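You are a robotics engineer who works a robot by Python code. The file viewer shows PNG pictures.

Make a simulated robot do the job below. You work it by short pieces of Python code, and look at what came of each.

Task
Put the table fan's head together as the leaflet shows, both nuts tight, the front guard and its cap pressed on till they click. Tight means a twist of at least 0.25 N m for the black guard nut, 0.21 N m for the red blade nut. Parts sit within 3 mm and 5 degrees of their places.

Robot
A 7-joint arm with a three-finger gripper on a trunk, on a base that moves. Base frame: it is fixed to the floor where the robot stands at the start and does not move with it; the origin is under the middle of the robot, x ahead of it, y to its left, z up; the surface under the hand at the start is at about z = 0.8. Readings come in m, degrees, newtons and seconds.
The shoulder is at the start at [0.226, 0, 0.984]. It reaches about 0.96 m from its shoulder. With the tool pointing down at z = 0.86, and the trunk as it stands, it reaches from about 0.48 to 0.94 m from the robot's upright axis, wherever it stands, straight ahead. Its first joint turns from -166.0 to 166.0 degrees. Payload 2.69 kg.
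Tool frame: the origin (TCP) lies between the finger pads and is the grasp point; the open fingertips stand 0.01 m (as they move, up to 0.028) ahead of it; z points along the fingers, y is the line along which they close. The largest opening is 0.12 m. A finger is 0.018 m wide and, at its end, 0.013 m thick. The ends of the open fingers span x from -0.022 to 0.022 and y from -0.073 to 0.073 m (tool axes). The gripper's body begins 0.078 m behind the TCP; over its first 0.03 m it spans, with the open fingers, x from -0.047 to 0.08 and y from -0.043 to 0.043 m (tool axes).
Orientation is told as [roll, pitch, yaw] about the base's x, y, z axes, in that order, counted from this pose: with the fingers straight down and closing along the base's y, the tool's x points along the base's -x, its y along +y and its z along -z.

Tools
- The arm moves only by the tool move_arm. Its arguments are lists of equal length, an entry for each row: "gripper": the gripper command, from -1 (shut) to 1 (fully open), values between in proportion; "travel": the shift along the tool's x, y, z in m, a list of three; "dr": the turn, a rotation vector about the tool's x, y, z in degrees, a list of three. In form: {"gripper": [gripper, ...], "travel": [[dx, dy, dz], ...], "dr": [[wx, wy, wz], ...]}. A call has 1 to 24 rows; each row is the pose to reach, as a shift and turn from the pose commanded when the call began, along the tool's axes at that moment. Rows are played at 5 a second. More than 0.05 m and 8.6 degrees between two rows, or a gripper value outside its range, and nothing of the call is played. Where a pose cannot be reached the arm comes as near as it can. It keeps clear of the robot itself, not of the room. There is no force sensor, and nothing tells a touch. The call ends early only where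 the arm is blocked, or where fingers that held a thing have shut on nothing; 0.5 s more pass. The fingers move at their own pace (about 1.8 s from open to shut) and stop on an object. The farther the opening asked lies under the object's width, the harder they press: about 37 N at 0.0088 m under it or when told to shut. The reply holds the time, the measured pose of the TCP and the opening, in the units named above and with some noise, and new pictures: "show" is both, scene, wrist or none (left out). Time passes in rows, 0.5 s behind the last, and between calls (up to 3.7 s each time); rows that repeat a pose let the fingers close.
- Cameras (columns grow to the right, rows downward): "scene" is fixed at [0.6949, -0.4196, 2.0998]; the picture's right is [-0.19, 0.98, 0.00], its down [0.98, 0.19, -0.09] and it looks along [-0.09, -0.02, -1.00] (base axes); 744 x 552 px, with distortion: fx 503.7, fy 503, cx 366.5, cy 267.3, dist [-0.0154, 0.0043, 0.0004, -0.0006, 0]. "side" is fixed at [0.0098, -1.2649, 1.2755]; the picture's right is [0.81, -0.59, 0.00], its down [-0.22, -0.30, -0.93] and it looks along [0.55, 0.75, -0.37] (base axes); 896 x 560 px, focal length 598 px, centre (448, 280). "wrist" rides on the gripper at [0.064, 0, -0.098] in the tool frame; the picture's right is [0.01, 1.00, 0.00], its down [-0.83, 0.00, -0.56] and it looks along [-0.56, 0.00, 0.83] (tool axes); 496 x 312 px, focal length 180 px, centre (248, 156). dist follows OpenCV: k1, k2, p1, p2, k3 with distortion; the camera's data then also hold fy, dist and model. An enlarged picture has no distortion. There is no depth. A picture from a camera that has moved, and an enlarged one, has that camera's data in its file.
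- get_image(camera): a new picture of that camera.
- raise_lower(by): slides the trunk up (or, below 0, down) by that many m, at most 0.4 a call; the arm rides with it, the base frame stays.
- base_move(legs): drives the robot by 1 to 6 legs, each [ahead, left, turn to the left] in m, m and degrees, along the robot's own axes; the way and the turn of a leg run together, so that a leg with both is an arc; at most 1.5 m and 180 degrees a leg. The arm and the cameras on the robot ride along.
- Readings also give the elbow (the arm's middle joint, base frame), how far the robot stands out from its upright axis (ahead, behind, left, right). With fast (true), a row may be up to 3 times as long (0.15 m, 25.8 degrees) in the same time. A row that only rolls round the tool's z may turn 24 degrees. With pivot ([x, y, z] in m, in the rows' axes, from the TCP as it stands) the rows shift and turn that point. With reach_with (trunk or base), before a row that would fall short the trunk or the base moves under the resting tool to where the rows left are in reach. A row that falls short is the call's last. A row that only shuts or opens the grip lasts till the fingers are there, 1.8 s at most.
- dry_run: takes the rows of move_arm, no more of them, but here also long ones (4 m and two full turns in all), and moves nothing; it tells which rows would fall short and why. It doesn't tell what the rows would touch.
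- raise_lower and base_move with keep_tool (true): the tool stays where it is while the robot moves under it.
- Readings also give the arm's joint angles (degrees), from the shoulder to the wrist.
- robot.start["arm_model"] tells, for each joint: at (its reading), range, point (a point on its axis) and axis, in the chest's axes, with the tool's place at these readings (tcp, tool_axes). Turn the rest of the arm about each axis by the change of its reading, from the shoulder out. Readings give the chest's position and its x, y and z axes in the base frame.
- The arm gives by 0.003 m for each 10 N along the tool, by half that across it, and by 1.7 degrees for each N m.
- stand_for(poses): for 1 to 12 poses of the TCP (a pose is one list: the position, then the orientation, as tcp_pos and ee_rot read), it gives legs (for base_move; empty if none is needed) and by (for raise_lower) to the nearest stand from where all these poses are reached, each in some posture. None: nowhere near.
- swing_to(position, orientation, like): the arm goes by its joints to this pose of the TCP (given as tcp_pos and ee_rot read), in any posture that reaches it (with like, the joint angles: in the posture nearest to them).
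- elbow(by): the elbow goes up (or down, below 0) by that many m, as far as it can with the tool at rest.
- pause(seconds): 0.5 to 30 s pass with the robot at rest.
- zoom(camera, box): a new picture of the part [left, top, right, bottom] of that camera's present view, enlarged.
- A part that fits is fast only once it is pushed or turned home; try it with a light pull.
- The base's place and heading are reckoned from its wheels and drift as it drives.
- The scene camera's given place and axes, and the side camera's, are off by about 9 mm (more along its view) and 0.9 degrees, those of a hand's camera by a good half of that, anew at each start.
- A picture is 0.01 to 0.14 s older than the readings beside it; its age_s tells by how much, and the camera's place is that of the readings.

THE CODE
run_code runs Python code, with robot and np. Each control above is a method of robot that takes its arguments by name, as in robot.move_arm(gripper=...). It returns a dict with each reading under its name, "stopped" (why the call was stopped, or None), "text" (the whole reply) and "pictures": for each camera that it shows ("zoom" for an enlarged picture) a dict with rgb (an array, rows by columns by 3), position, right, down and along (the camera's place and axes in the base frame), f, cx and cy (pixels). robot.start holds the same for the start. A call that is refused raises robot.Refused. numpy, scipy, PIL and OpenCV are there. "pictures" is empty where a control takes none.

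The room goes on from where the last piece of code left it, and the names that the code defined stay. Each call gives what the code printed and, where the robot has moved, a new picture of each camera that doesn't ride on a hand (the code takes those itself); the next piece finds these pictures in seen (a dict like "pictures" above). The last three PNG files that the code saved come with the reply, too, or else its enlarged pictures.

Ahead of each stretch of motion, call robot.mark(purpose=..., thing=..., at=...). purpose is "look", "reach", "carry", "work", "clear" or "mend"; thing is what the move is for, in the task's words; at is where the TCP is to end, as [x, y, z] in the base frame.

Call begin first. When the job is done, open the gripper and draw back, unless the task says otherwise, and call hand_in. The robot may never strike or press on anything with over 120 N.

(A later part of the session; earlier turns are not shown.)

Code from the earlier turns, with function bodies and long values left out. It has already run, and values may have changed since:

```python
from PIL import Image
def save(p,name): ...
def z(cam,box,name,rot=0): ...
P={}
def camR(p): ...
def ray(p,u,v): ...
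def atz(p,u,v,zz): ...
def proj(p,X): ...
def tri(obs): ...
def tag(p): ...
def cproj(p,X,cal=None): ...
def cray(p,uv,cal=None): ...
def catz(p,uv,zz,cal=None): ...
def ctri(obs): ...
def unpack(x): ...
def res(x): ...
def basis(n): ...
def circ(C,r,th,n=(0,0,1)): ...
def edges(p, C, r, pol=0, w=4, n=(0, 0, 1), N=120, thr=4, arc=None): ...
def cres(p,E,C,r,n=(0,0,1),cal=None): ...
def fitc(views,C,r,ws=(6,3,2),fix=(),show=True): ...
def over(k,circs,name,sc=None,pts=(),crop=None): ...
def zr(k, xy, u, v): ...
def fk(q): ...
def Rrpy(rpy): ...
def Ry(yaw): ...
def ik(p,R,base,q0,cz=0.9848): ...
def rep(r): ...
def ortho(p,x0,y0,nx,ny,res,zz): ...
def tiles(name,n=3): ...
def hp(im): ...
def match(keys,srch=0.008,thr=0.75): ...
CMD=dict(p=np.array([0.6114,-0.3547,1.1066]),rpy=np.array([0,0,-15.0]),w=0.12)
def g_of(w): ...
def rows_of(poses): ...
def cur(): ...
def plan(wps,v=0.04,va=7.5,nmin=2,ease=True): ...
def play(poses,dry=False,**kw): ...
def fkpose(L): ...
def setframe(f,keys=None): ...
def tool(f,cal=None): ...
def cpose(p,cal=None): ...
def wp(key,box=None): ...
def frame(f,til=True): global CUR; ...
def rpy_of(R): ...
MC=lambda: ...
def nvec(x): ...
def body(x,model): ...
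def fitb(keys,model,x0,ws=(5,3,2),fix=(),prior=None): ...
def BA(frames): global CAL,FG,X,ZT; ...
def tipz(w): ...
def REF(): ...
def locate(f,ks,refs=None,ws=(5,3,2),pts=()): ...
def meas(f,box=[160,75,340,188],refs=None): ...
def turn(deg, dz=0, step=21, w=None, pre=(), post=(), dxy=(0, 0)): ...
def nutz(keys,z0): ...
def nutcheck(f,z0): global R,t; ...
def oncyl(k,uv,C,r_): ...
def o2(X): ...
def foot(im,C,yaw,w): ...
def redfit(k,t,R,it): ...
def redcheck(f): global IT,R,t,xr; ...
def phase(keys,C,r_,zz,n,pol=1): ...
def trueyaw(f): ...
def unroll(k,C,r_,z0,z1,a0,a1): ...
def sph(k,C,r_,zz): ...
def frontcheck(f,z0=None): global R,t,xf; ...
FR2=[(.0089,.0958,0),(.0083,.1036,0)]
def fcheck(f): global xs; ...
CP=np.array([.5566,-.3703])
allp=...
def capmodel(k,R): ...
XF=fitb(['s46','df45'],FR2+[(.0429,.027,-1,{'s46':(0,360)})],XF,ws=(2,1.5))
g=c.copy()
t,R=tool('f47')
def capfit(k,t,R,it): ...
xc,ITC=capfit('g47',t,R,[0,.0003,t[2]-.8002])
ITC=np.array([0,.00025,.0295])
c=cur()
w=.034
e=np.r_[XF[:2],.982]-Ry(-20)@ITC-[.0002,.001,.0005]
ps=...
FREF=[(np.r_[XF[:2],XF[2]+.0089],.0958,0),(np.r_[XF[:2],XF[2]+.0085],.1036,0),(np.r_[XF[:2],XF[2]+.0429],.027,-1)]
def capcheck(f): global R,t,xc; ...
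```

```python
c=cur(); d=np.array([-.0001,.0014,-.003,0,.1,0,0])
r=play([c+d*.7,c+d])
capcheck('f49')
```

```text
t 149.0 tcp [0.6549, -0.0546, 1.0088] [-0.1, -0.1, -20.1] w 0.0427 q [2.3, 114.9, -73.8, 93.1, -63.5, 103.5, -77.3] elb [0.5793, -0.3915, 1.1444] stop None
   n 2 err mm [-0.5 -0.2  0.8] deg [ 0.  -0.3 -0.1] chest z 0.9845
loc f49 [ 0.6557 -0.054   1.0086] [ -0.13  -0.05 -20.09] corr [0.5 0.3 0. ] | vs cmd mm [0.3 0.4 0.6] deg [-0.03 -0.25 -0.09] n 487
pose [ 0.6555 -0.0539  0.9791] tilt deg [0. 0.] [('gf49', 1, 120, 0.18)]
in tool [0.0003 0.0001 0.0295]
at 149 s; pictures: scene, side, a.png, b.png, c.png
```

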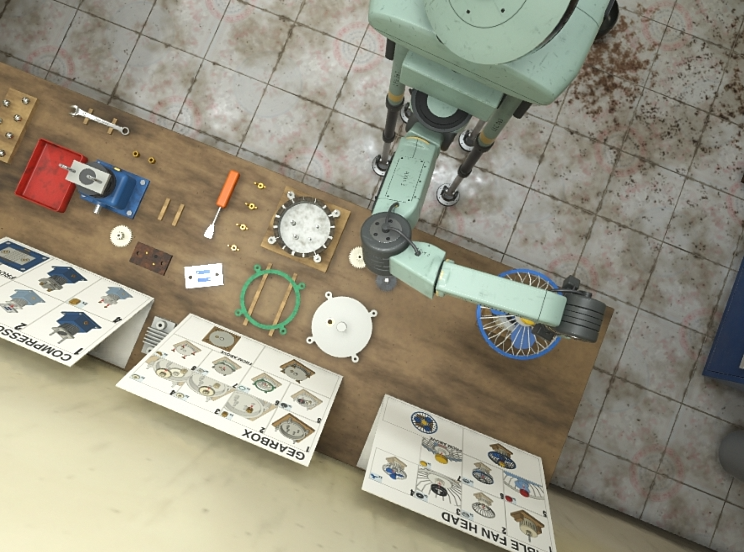

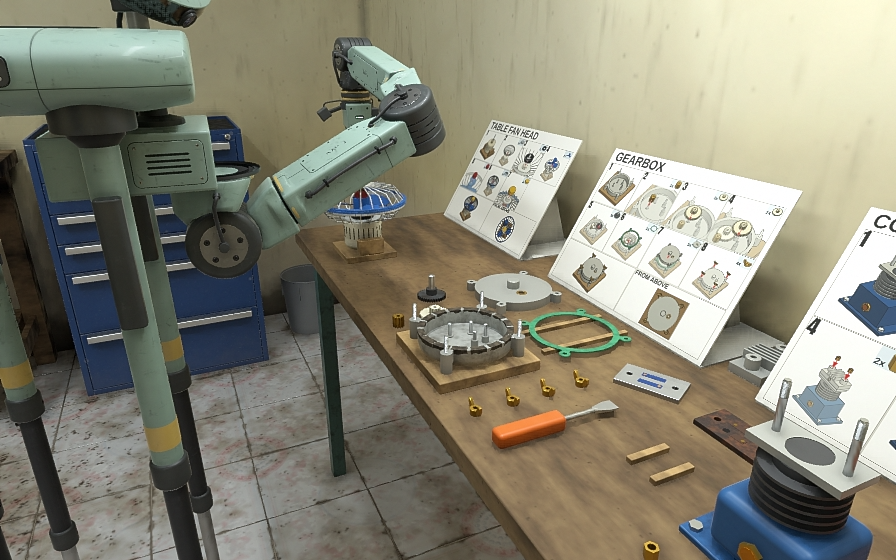

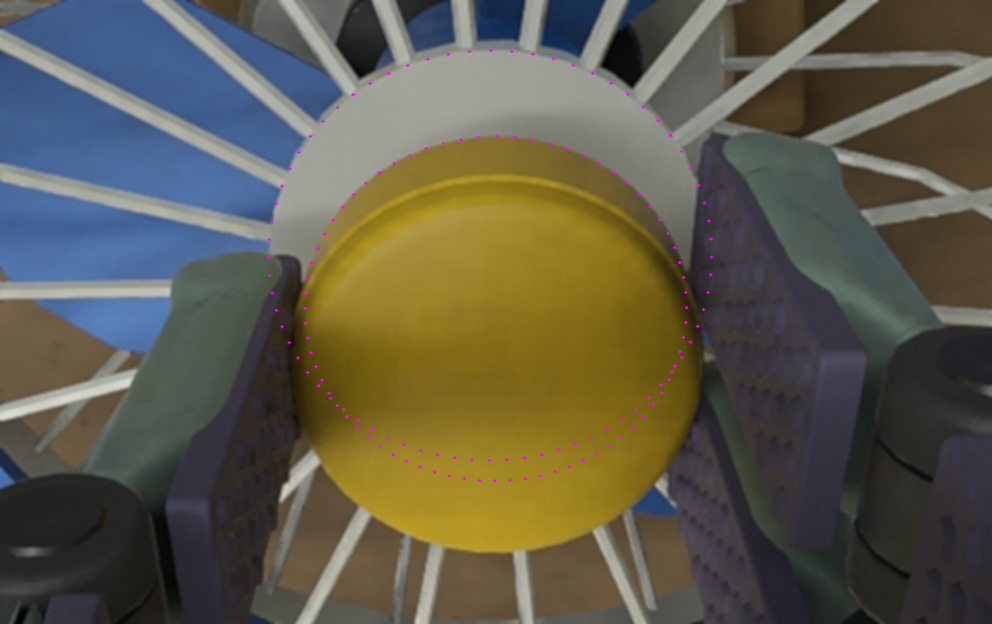

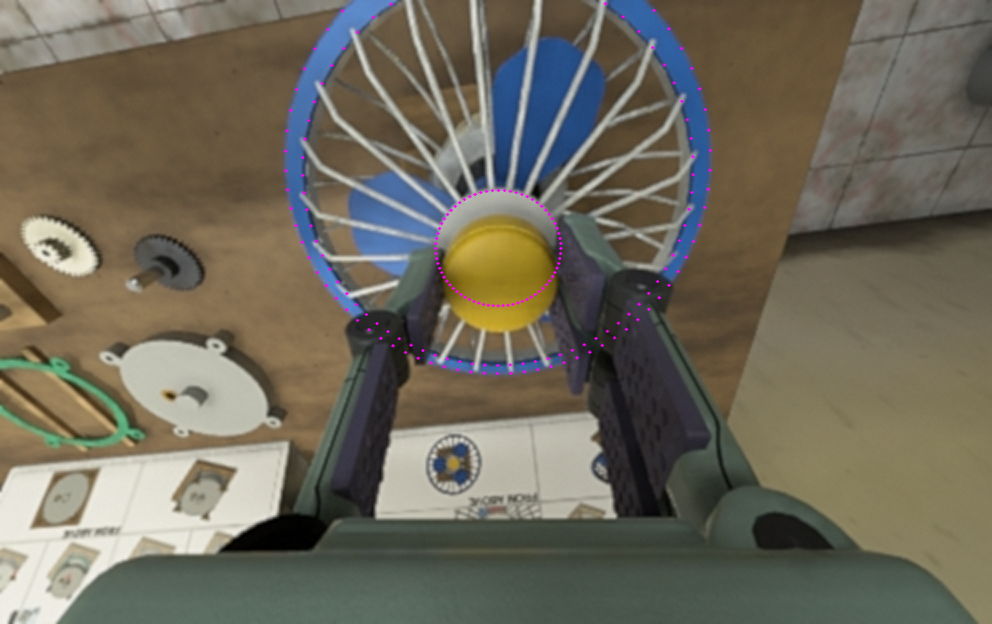

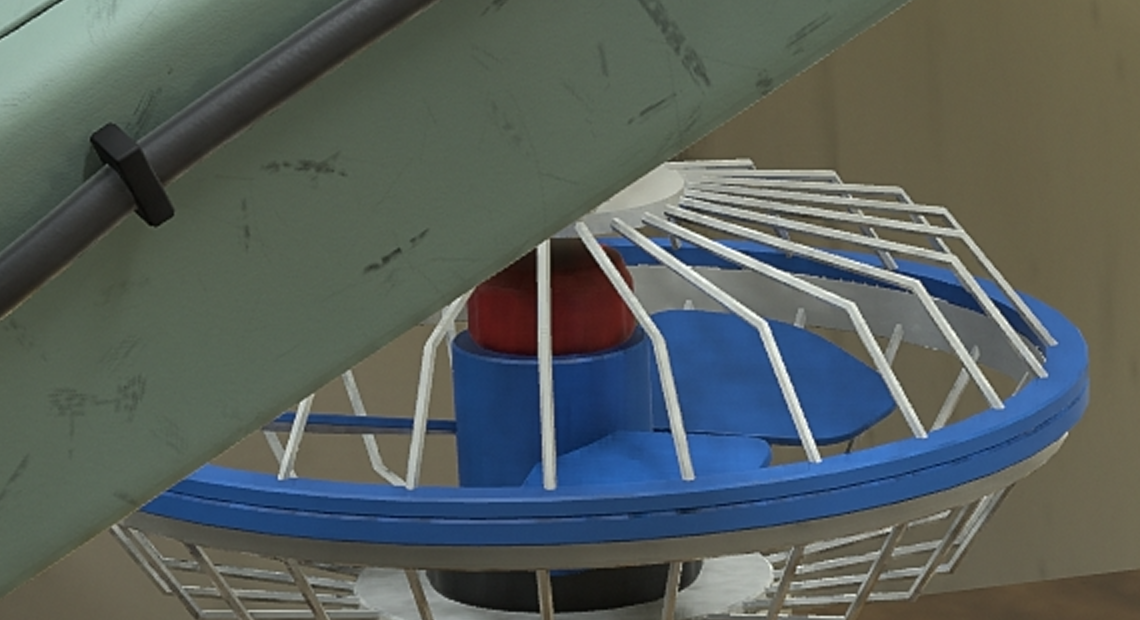

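```python
c=cur(); d=np.array([.0002,-.00065,0,0,0,0,0])
r=play([c+d+[0,0,-zz,0,0,0,0] for zz in(.001,.003,.006,.009,.012,.0143)])
capcheck('f50')
```

```text
t 150.4 tcp [0.6553, -0.055, 0.9964] [0.0, -0.2, -20.1] w 0.0427 q [2.6, 114.0, -74.4, 94.5, -64.3, 102.4, -76.9] elb [0.5801, -0.3958, 1.1402] stop None
   n 6 err mm [-0.3  0.1  2.7] deg [ 0.1 -0.4 -0.1] chest z 0.9846
loc f50 [ 0.6556 -0.0543  0.9967] [ -0.01  -0.11 -20.06] corr [-0.1  0.4  0.1] | vs cmd mm [0.  0.7 3. ] deg [ 0.09 -0.31 -0.06] n 502
pose [ 0.6554 -0.0542  0.9672] tilt deg [0. 0.] [('gf50', 1, 120, 0.18)]
in tool [0.0003 0.0001 0.0295]
at 150 s; pictures: scene, side, a.png, b.png, c.png
```

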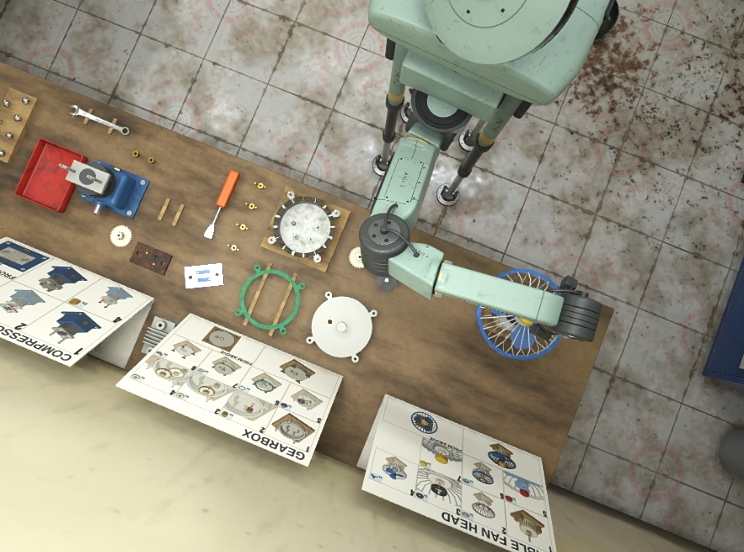

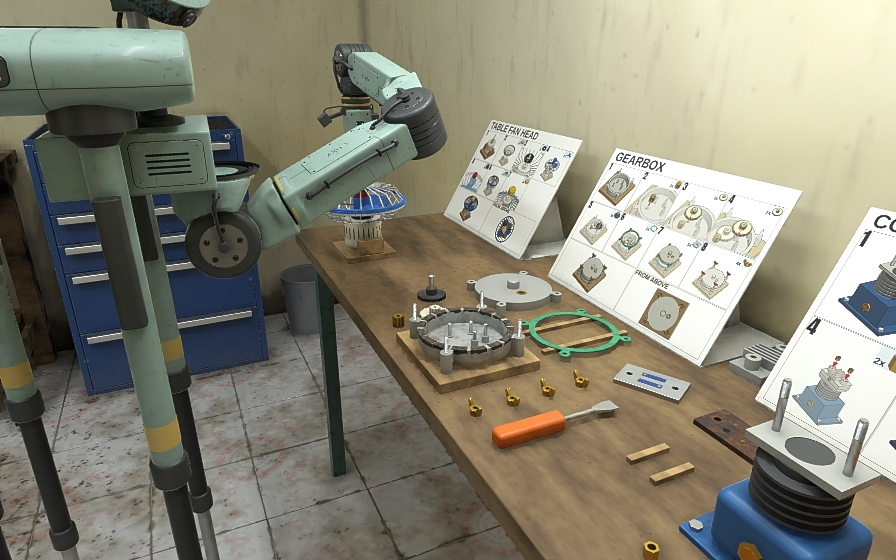

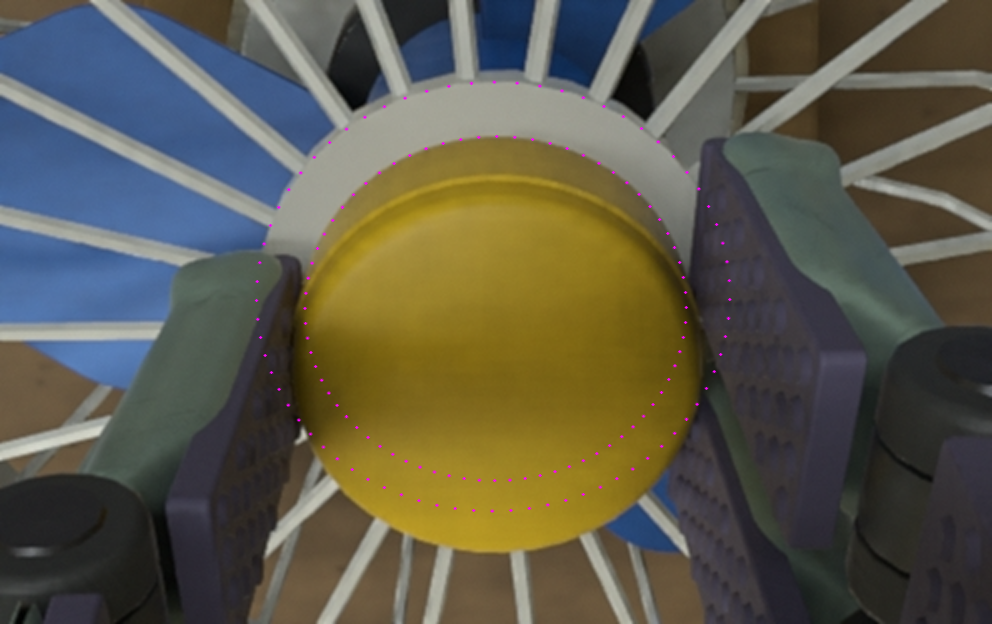

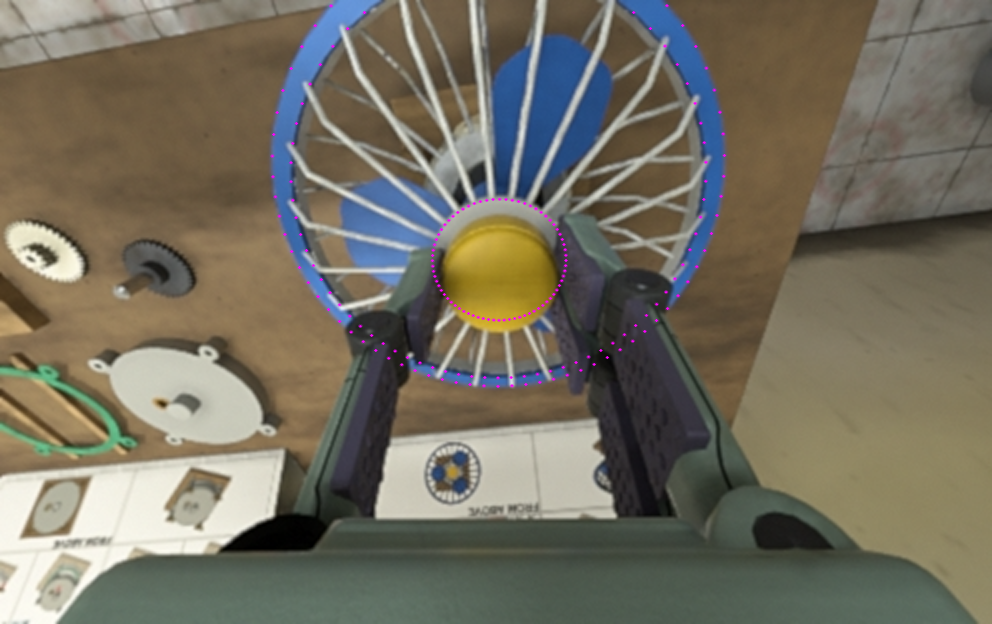

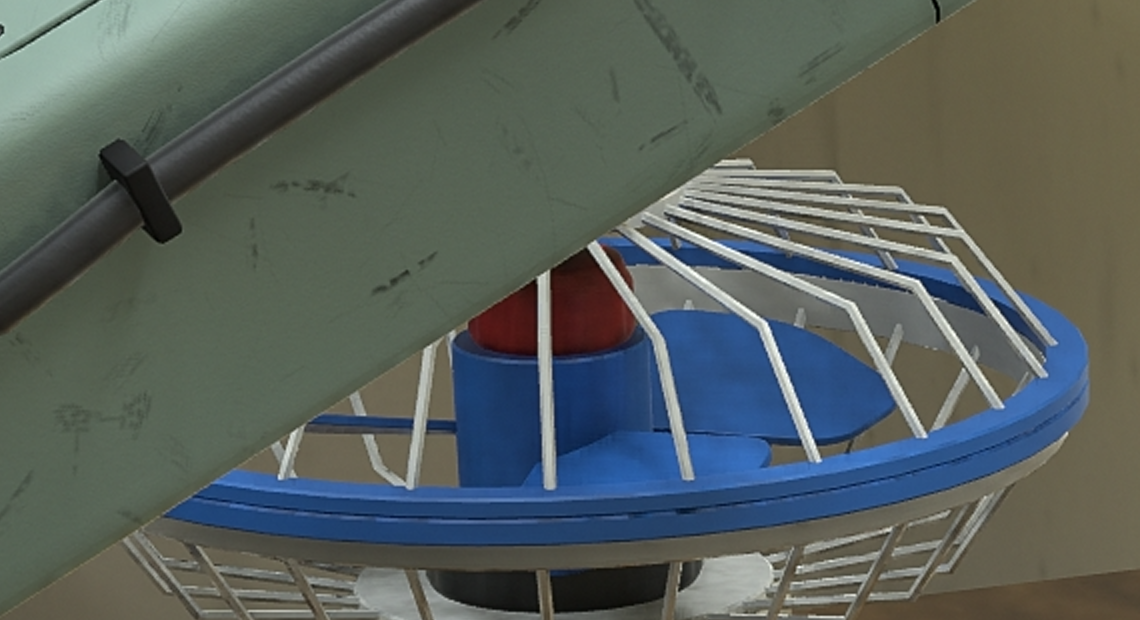

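```python
robot.mark(purpose='work',thing='cap',at=[XF[0],XF[1],0.995])
c=cur(); d=np.array([.0001,-.0002,0,0,0,0,0])
r=play([c+d+[0,0,-zz,0,0,0,0] for zz in(.003,.006,.008,.0095)])
capcheck('f51')
```

```text
t 151.4 tcp [0.6547, -0.0535, 0.9953] [0.2, -0.3, -20.2] w 0.0427 q [2.7, 113.8, -74.5, 94.7, -64.6, 102.1, -76.8] elb [0.5835, -0.3952, 1.1384] stop None
   n 4 err mm [-1.   1.8 11.1] deg [ 0.3 -0.5 -0.2] chest z 0.9851
loc f51 [ 0.6552 -0.0545  0.9955] [  0.12  -0.26 -20.18] corr [ 0.6 -0.1 -0.1] | vs cmd mm [-0.5  0.7 11.3] deg [ 0.22 -0.46 -0.18] n 502
pose [ 0.6552 -0.0544  0.966 ] tilt deg [0. 0.] [('gf51', 1, 120, 0.19)]
in tool [0.0002 0.0001 0.0295]
at 151 s; pictures: scene, side, a.png, b.png, c.png
```

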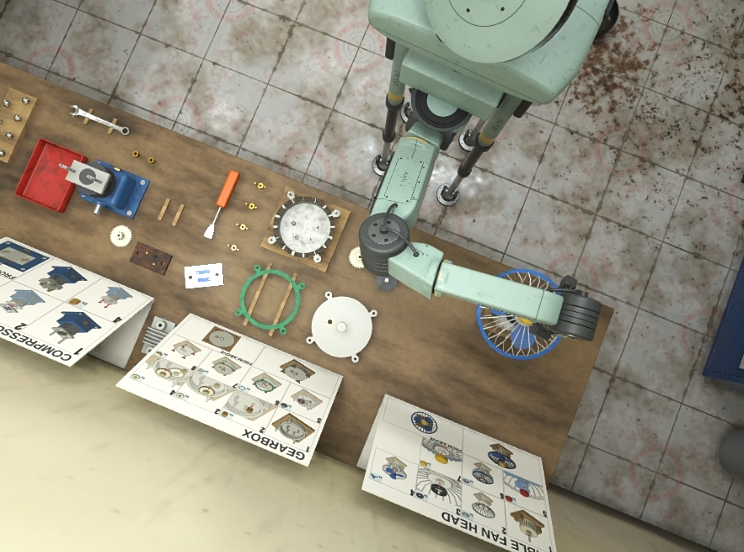

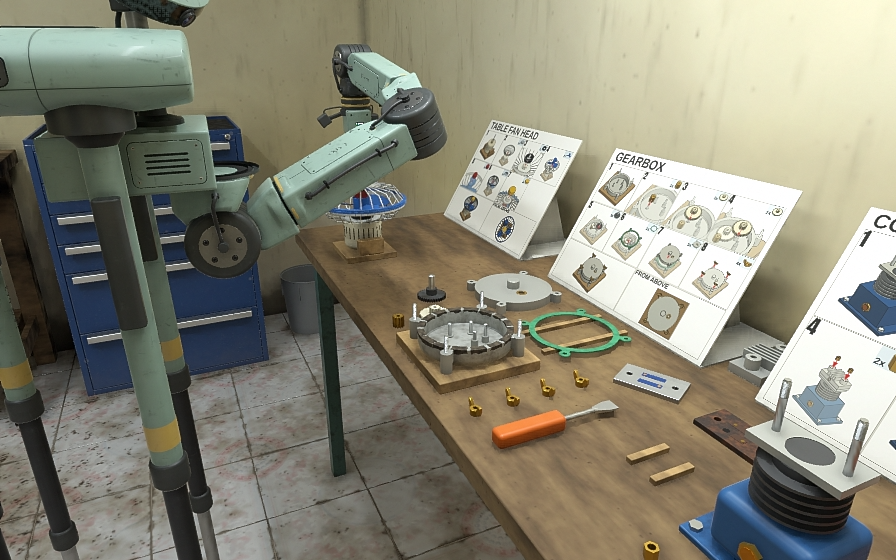

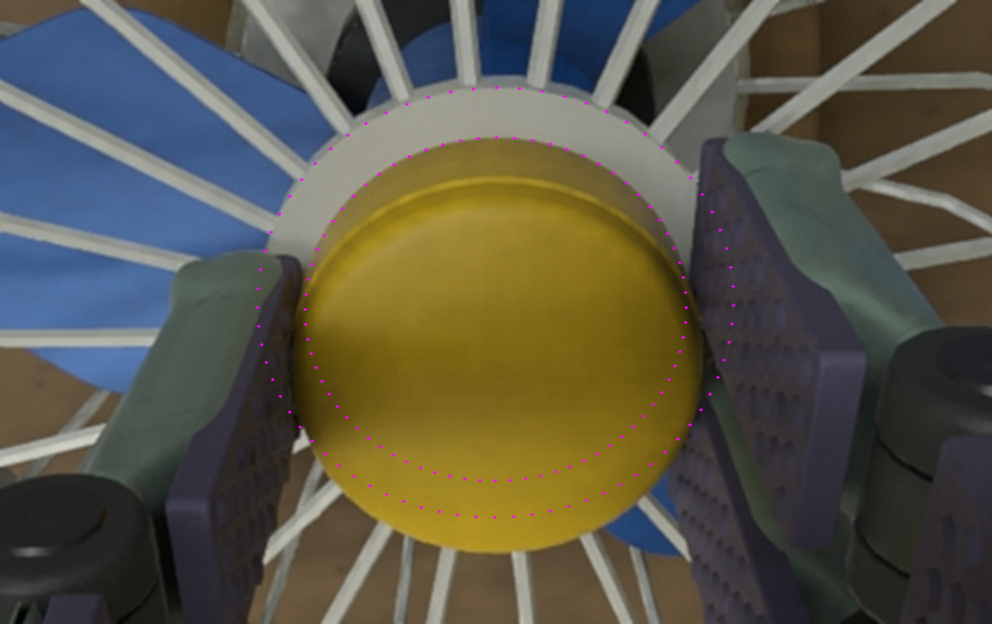

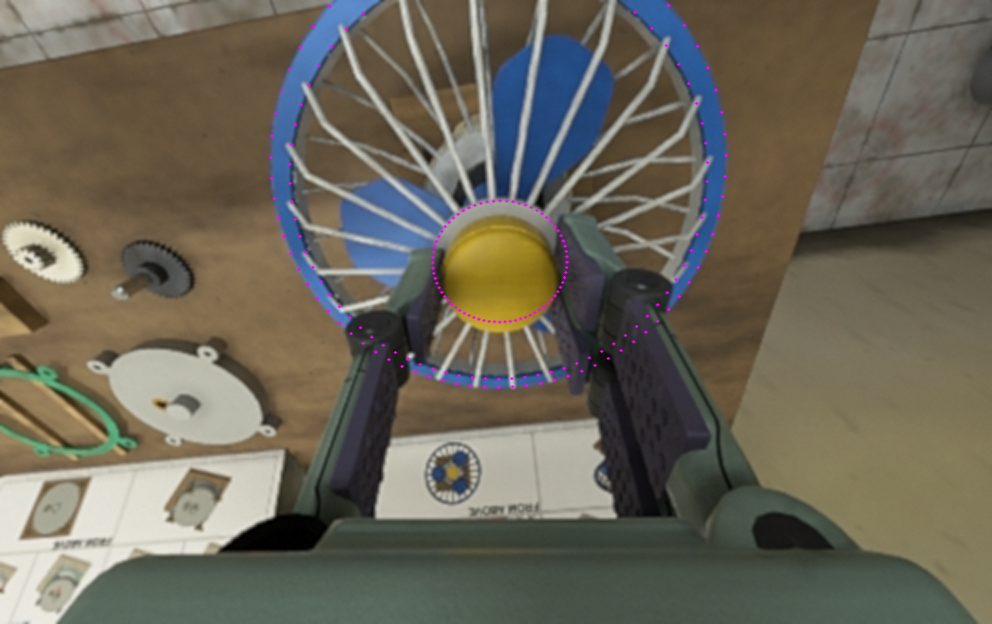

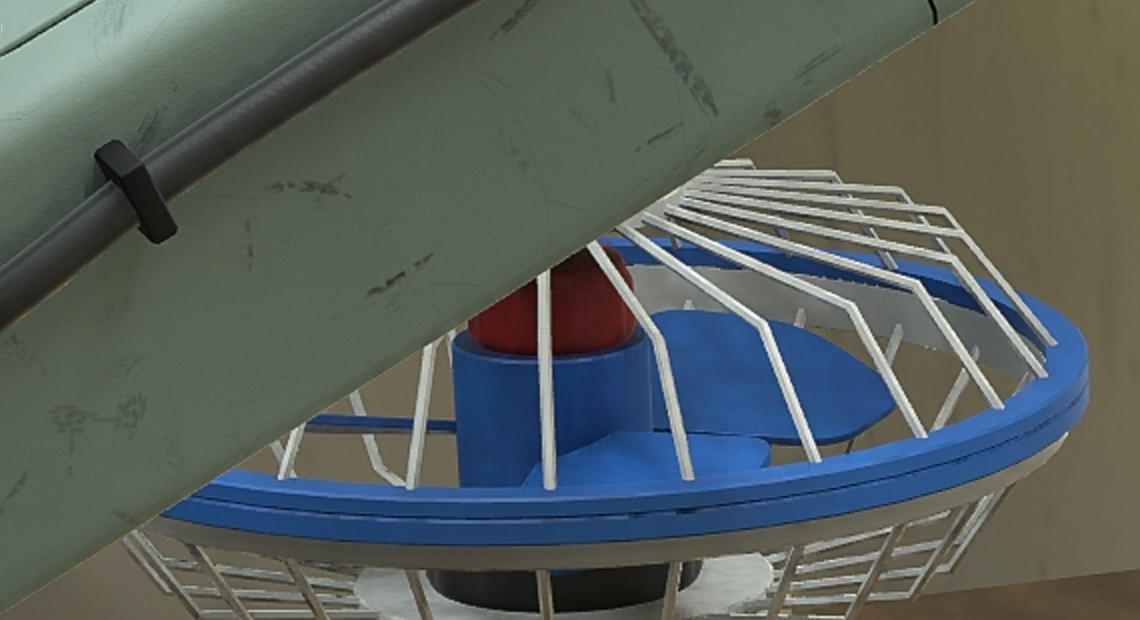

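```python
c=cur()
r=play([np.r_[c[:2],zz,c[3:]] for zz in(.990,.9945,.9969)])
capcheck('f52')
```

```text
t 152.2 tcp [0.6548, -0.0534, 0.9953] [0.0, -0.1, -20.1] w 0.0427 q [2.7, 114.0, -74.3, 94.7, -64.3, 102.3, -76.8] elb [0.5825, -0.3978, 1.1398] stop None
   n 3 err mm [-0.9  1.9 -1.6] deg [ 0.1 -0.3 -0.1] chest z 0.9838
loc f52 [ 0.6553 -0.0544  0.9955] [ -0.01  -0.12 -20.04] corr [ 0.3 -0.6 -0.1] | vs cmd mm [-0.4  0.9 -1.4] deg [ 0.09 -0.32 -0.04] n 500
pose [ 0.6553 -0.0543  0.966 ] tilt deg [0. 0.] [('gf52', 1, 120, 0.22)]
in tool [0.0002 0.0001 0.0295]
at 152 s; pictures: scene, side, a.png, b.png, c.png
```

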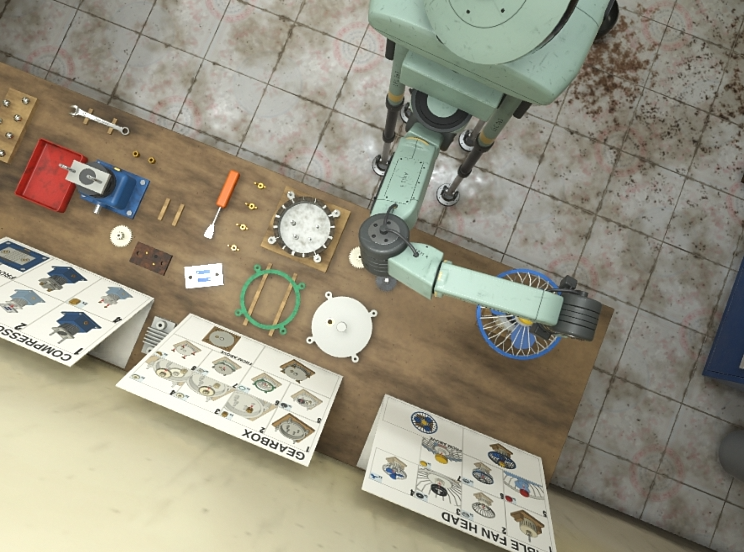

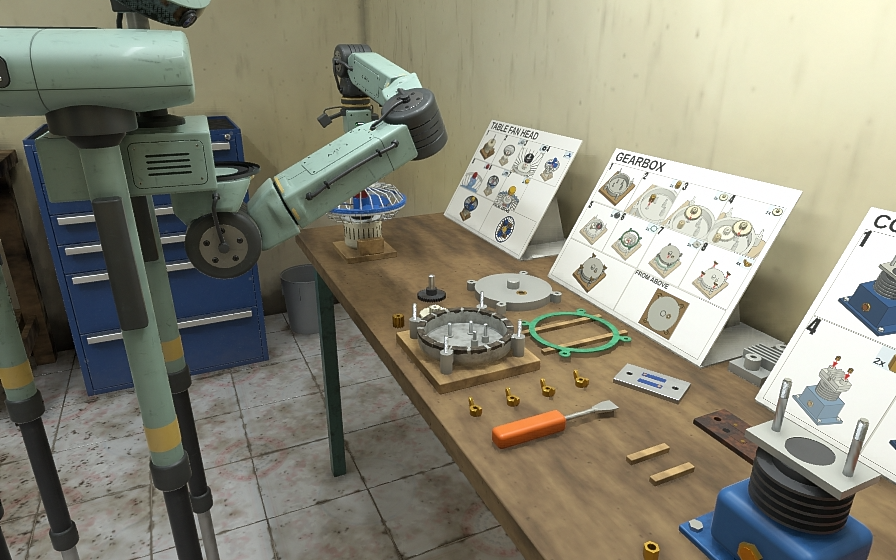

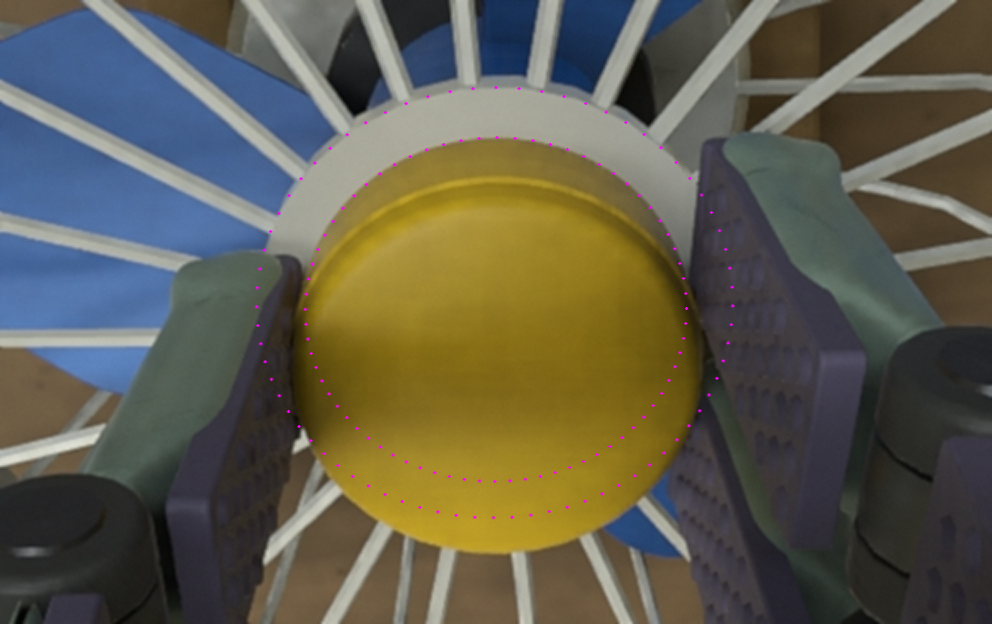

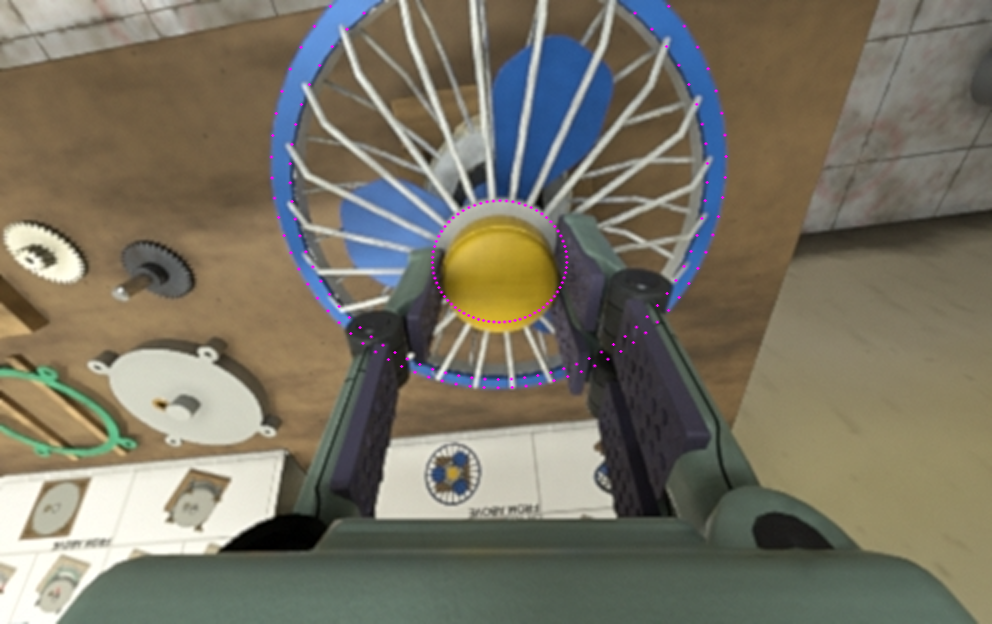

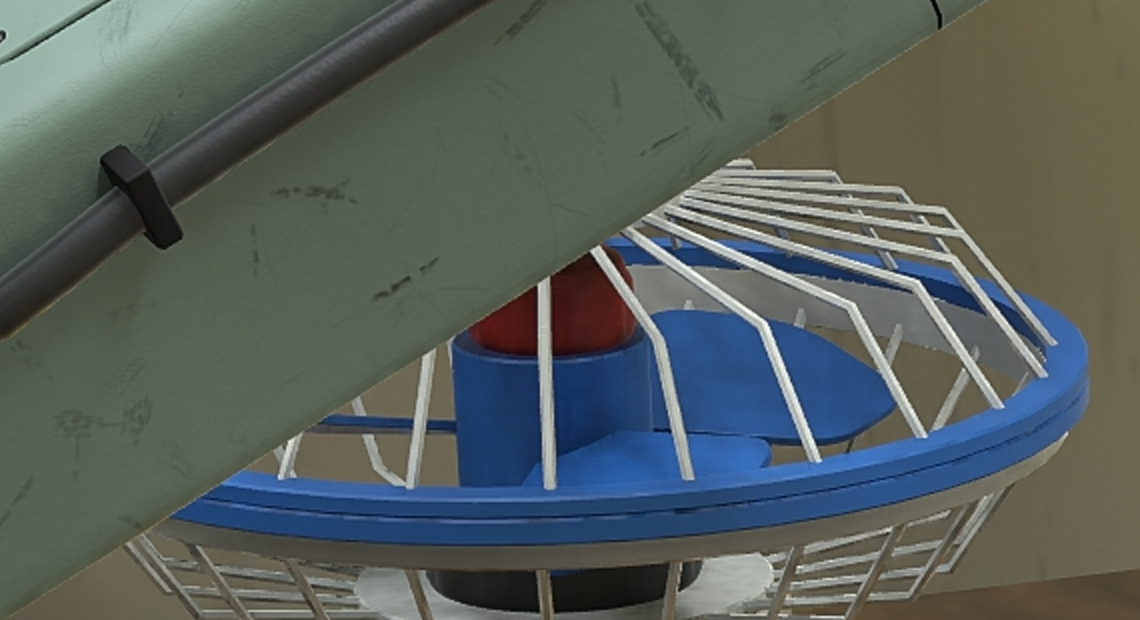

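```python
c=cur(); CMD['w']=.06
ps=[np.r_[c[:6],.06]]+list(plan([[c[0]-.002,c[1],1.04,0,0,-20,.075],[c[0]-.05,c[1]+.012,1.082,0,0,-20,.1],[.525,-.02,1.1,0,0,-20,.12]],v=.032))
robot.mark(purpose='clear',thing='cap',at=[.525,-.02,1.1])
r=play(ps)
P['sE']=z('scene',[458,266,586,362],'a.png')
P['dE']=z('side',[280,165,445,268],'b.png')
xe=fitb(['sE','dE'],FR2+[(.0429,.027,-1,{'sE':(0,360)})],XF,ws=(2,1.5))
xce=fitb(['sE','dE'],[(.015,.0208,0,{'sE':(30,150),'dE':(20,100)}),(.0003,.0215,0,{'sE':(210,330),'dE':(190,290)})],[*XF[:2],.966,0,0],fix=(3,4),ws=(3,2))
a=robot.start['pictures']['scene']['rgb'].astype(float); b=robot.get_image(camera='scene')['pictures']['scene']['rgb'].astype(float)
Image.fromarray(np.clip(abs(a-b)*3,0,255).astype(np.uint8)).save('c.png')
```

```text
t 155.0 tcp [0.525, -0.0189, 1.0997] [0.3, -0.1, -20.2] w 0.119 q [-5.4, 121.7, -61.4, 95.4, -53.3, 110.6, -58.8] elb [0.5609, -0.3513, 1.1888] stop None
   n 10 err mm [ 0.   1.1 -0.3] deg [ 0.3 -0.1 -0.2] chest z 0.984
pose [ 0.6558 -0.0546  0.9227] tilt deg [-0.01 -0.06] [('sE', 0, 98, 0.21), ('sE', 1, 97, 0.4), ('sE', 2, 81, 0.17), ('dE', 0, 88, 0.25), ('dE', 1, 86, 0.26)]
pose [ 0.6558 -0.055   0.9655] tilt deg [0. 0.] [('sE', 0, 28, 1.27), ('sE', 1, 120, 0.16), ('dE', 1, 120, 0.11)]
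at 155 s; pictures: scene, side, a.png, b.png, c.png
```

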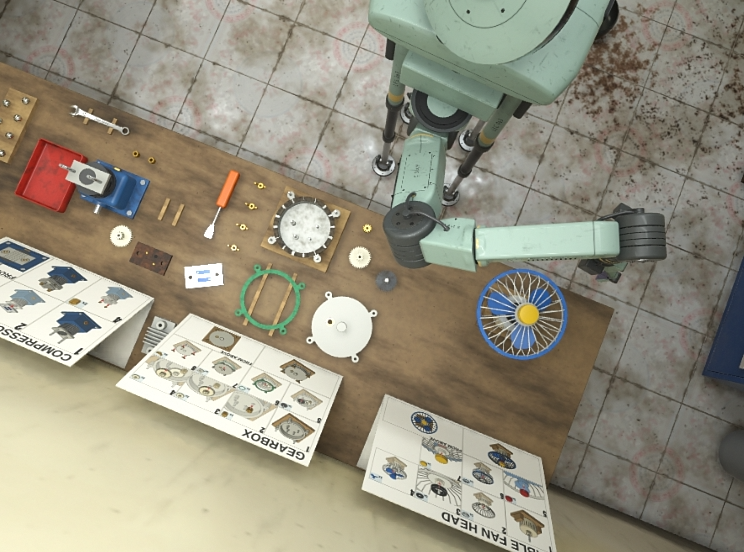

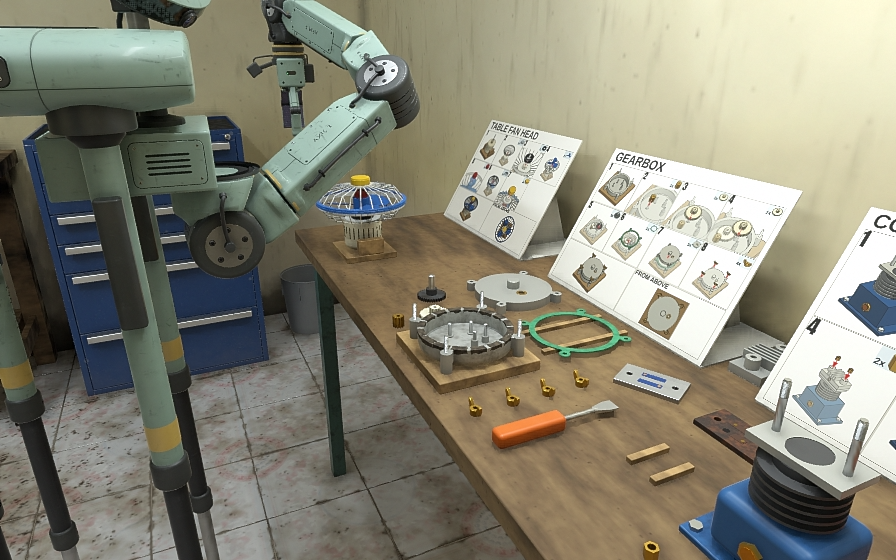

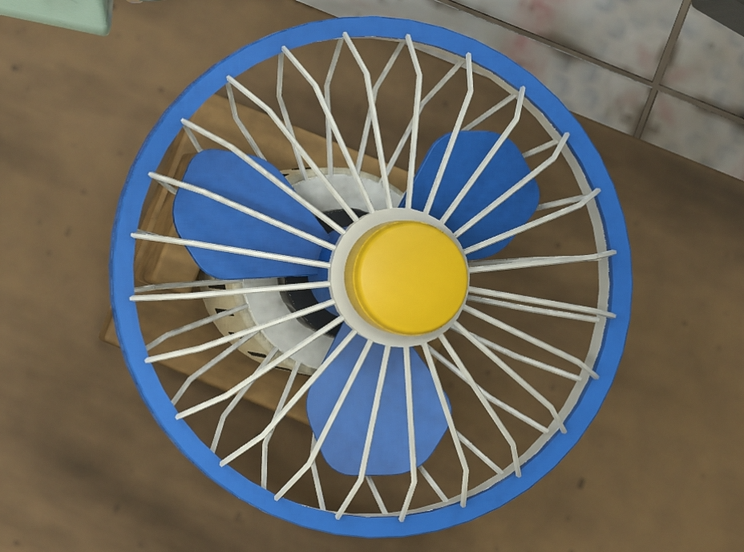

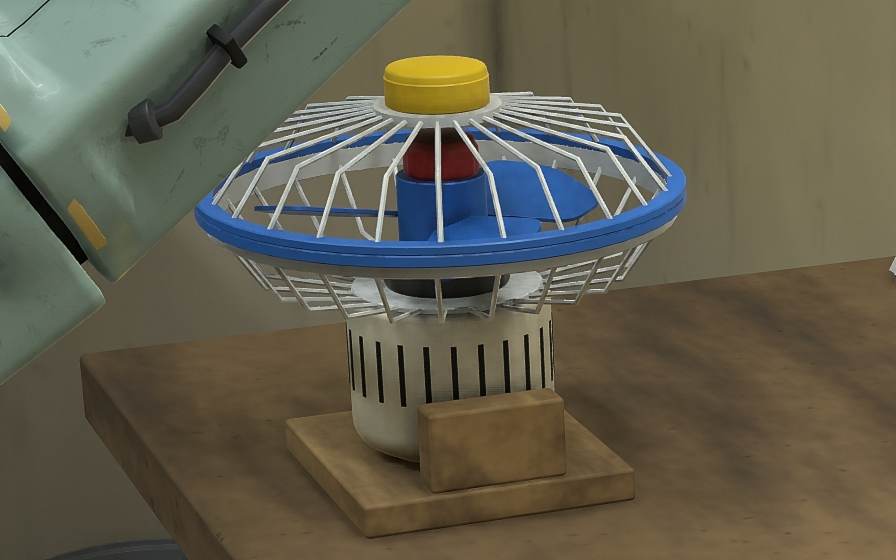

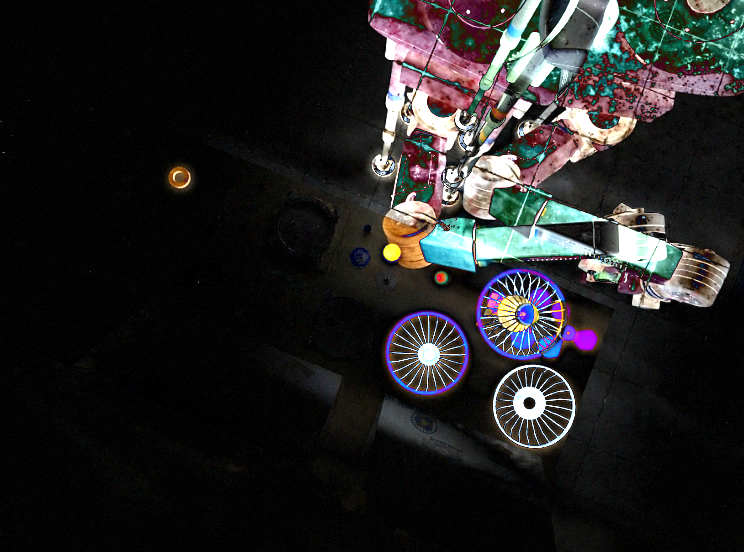

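Request:
hand_in()

```text
Handed in.
```

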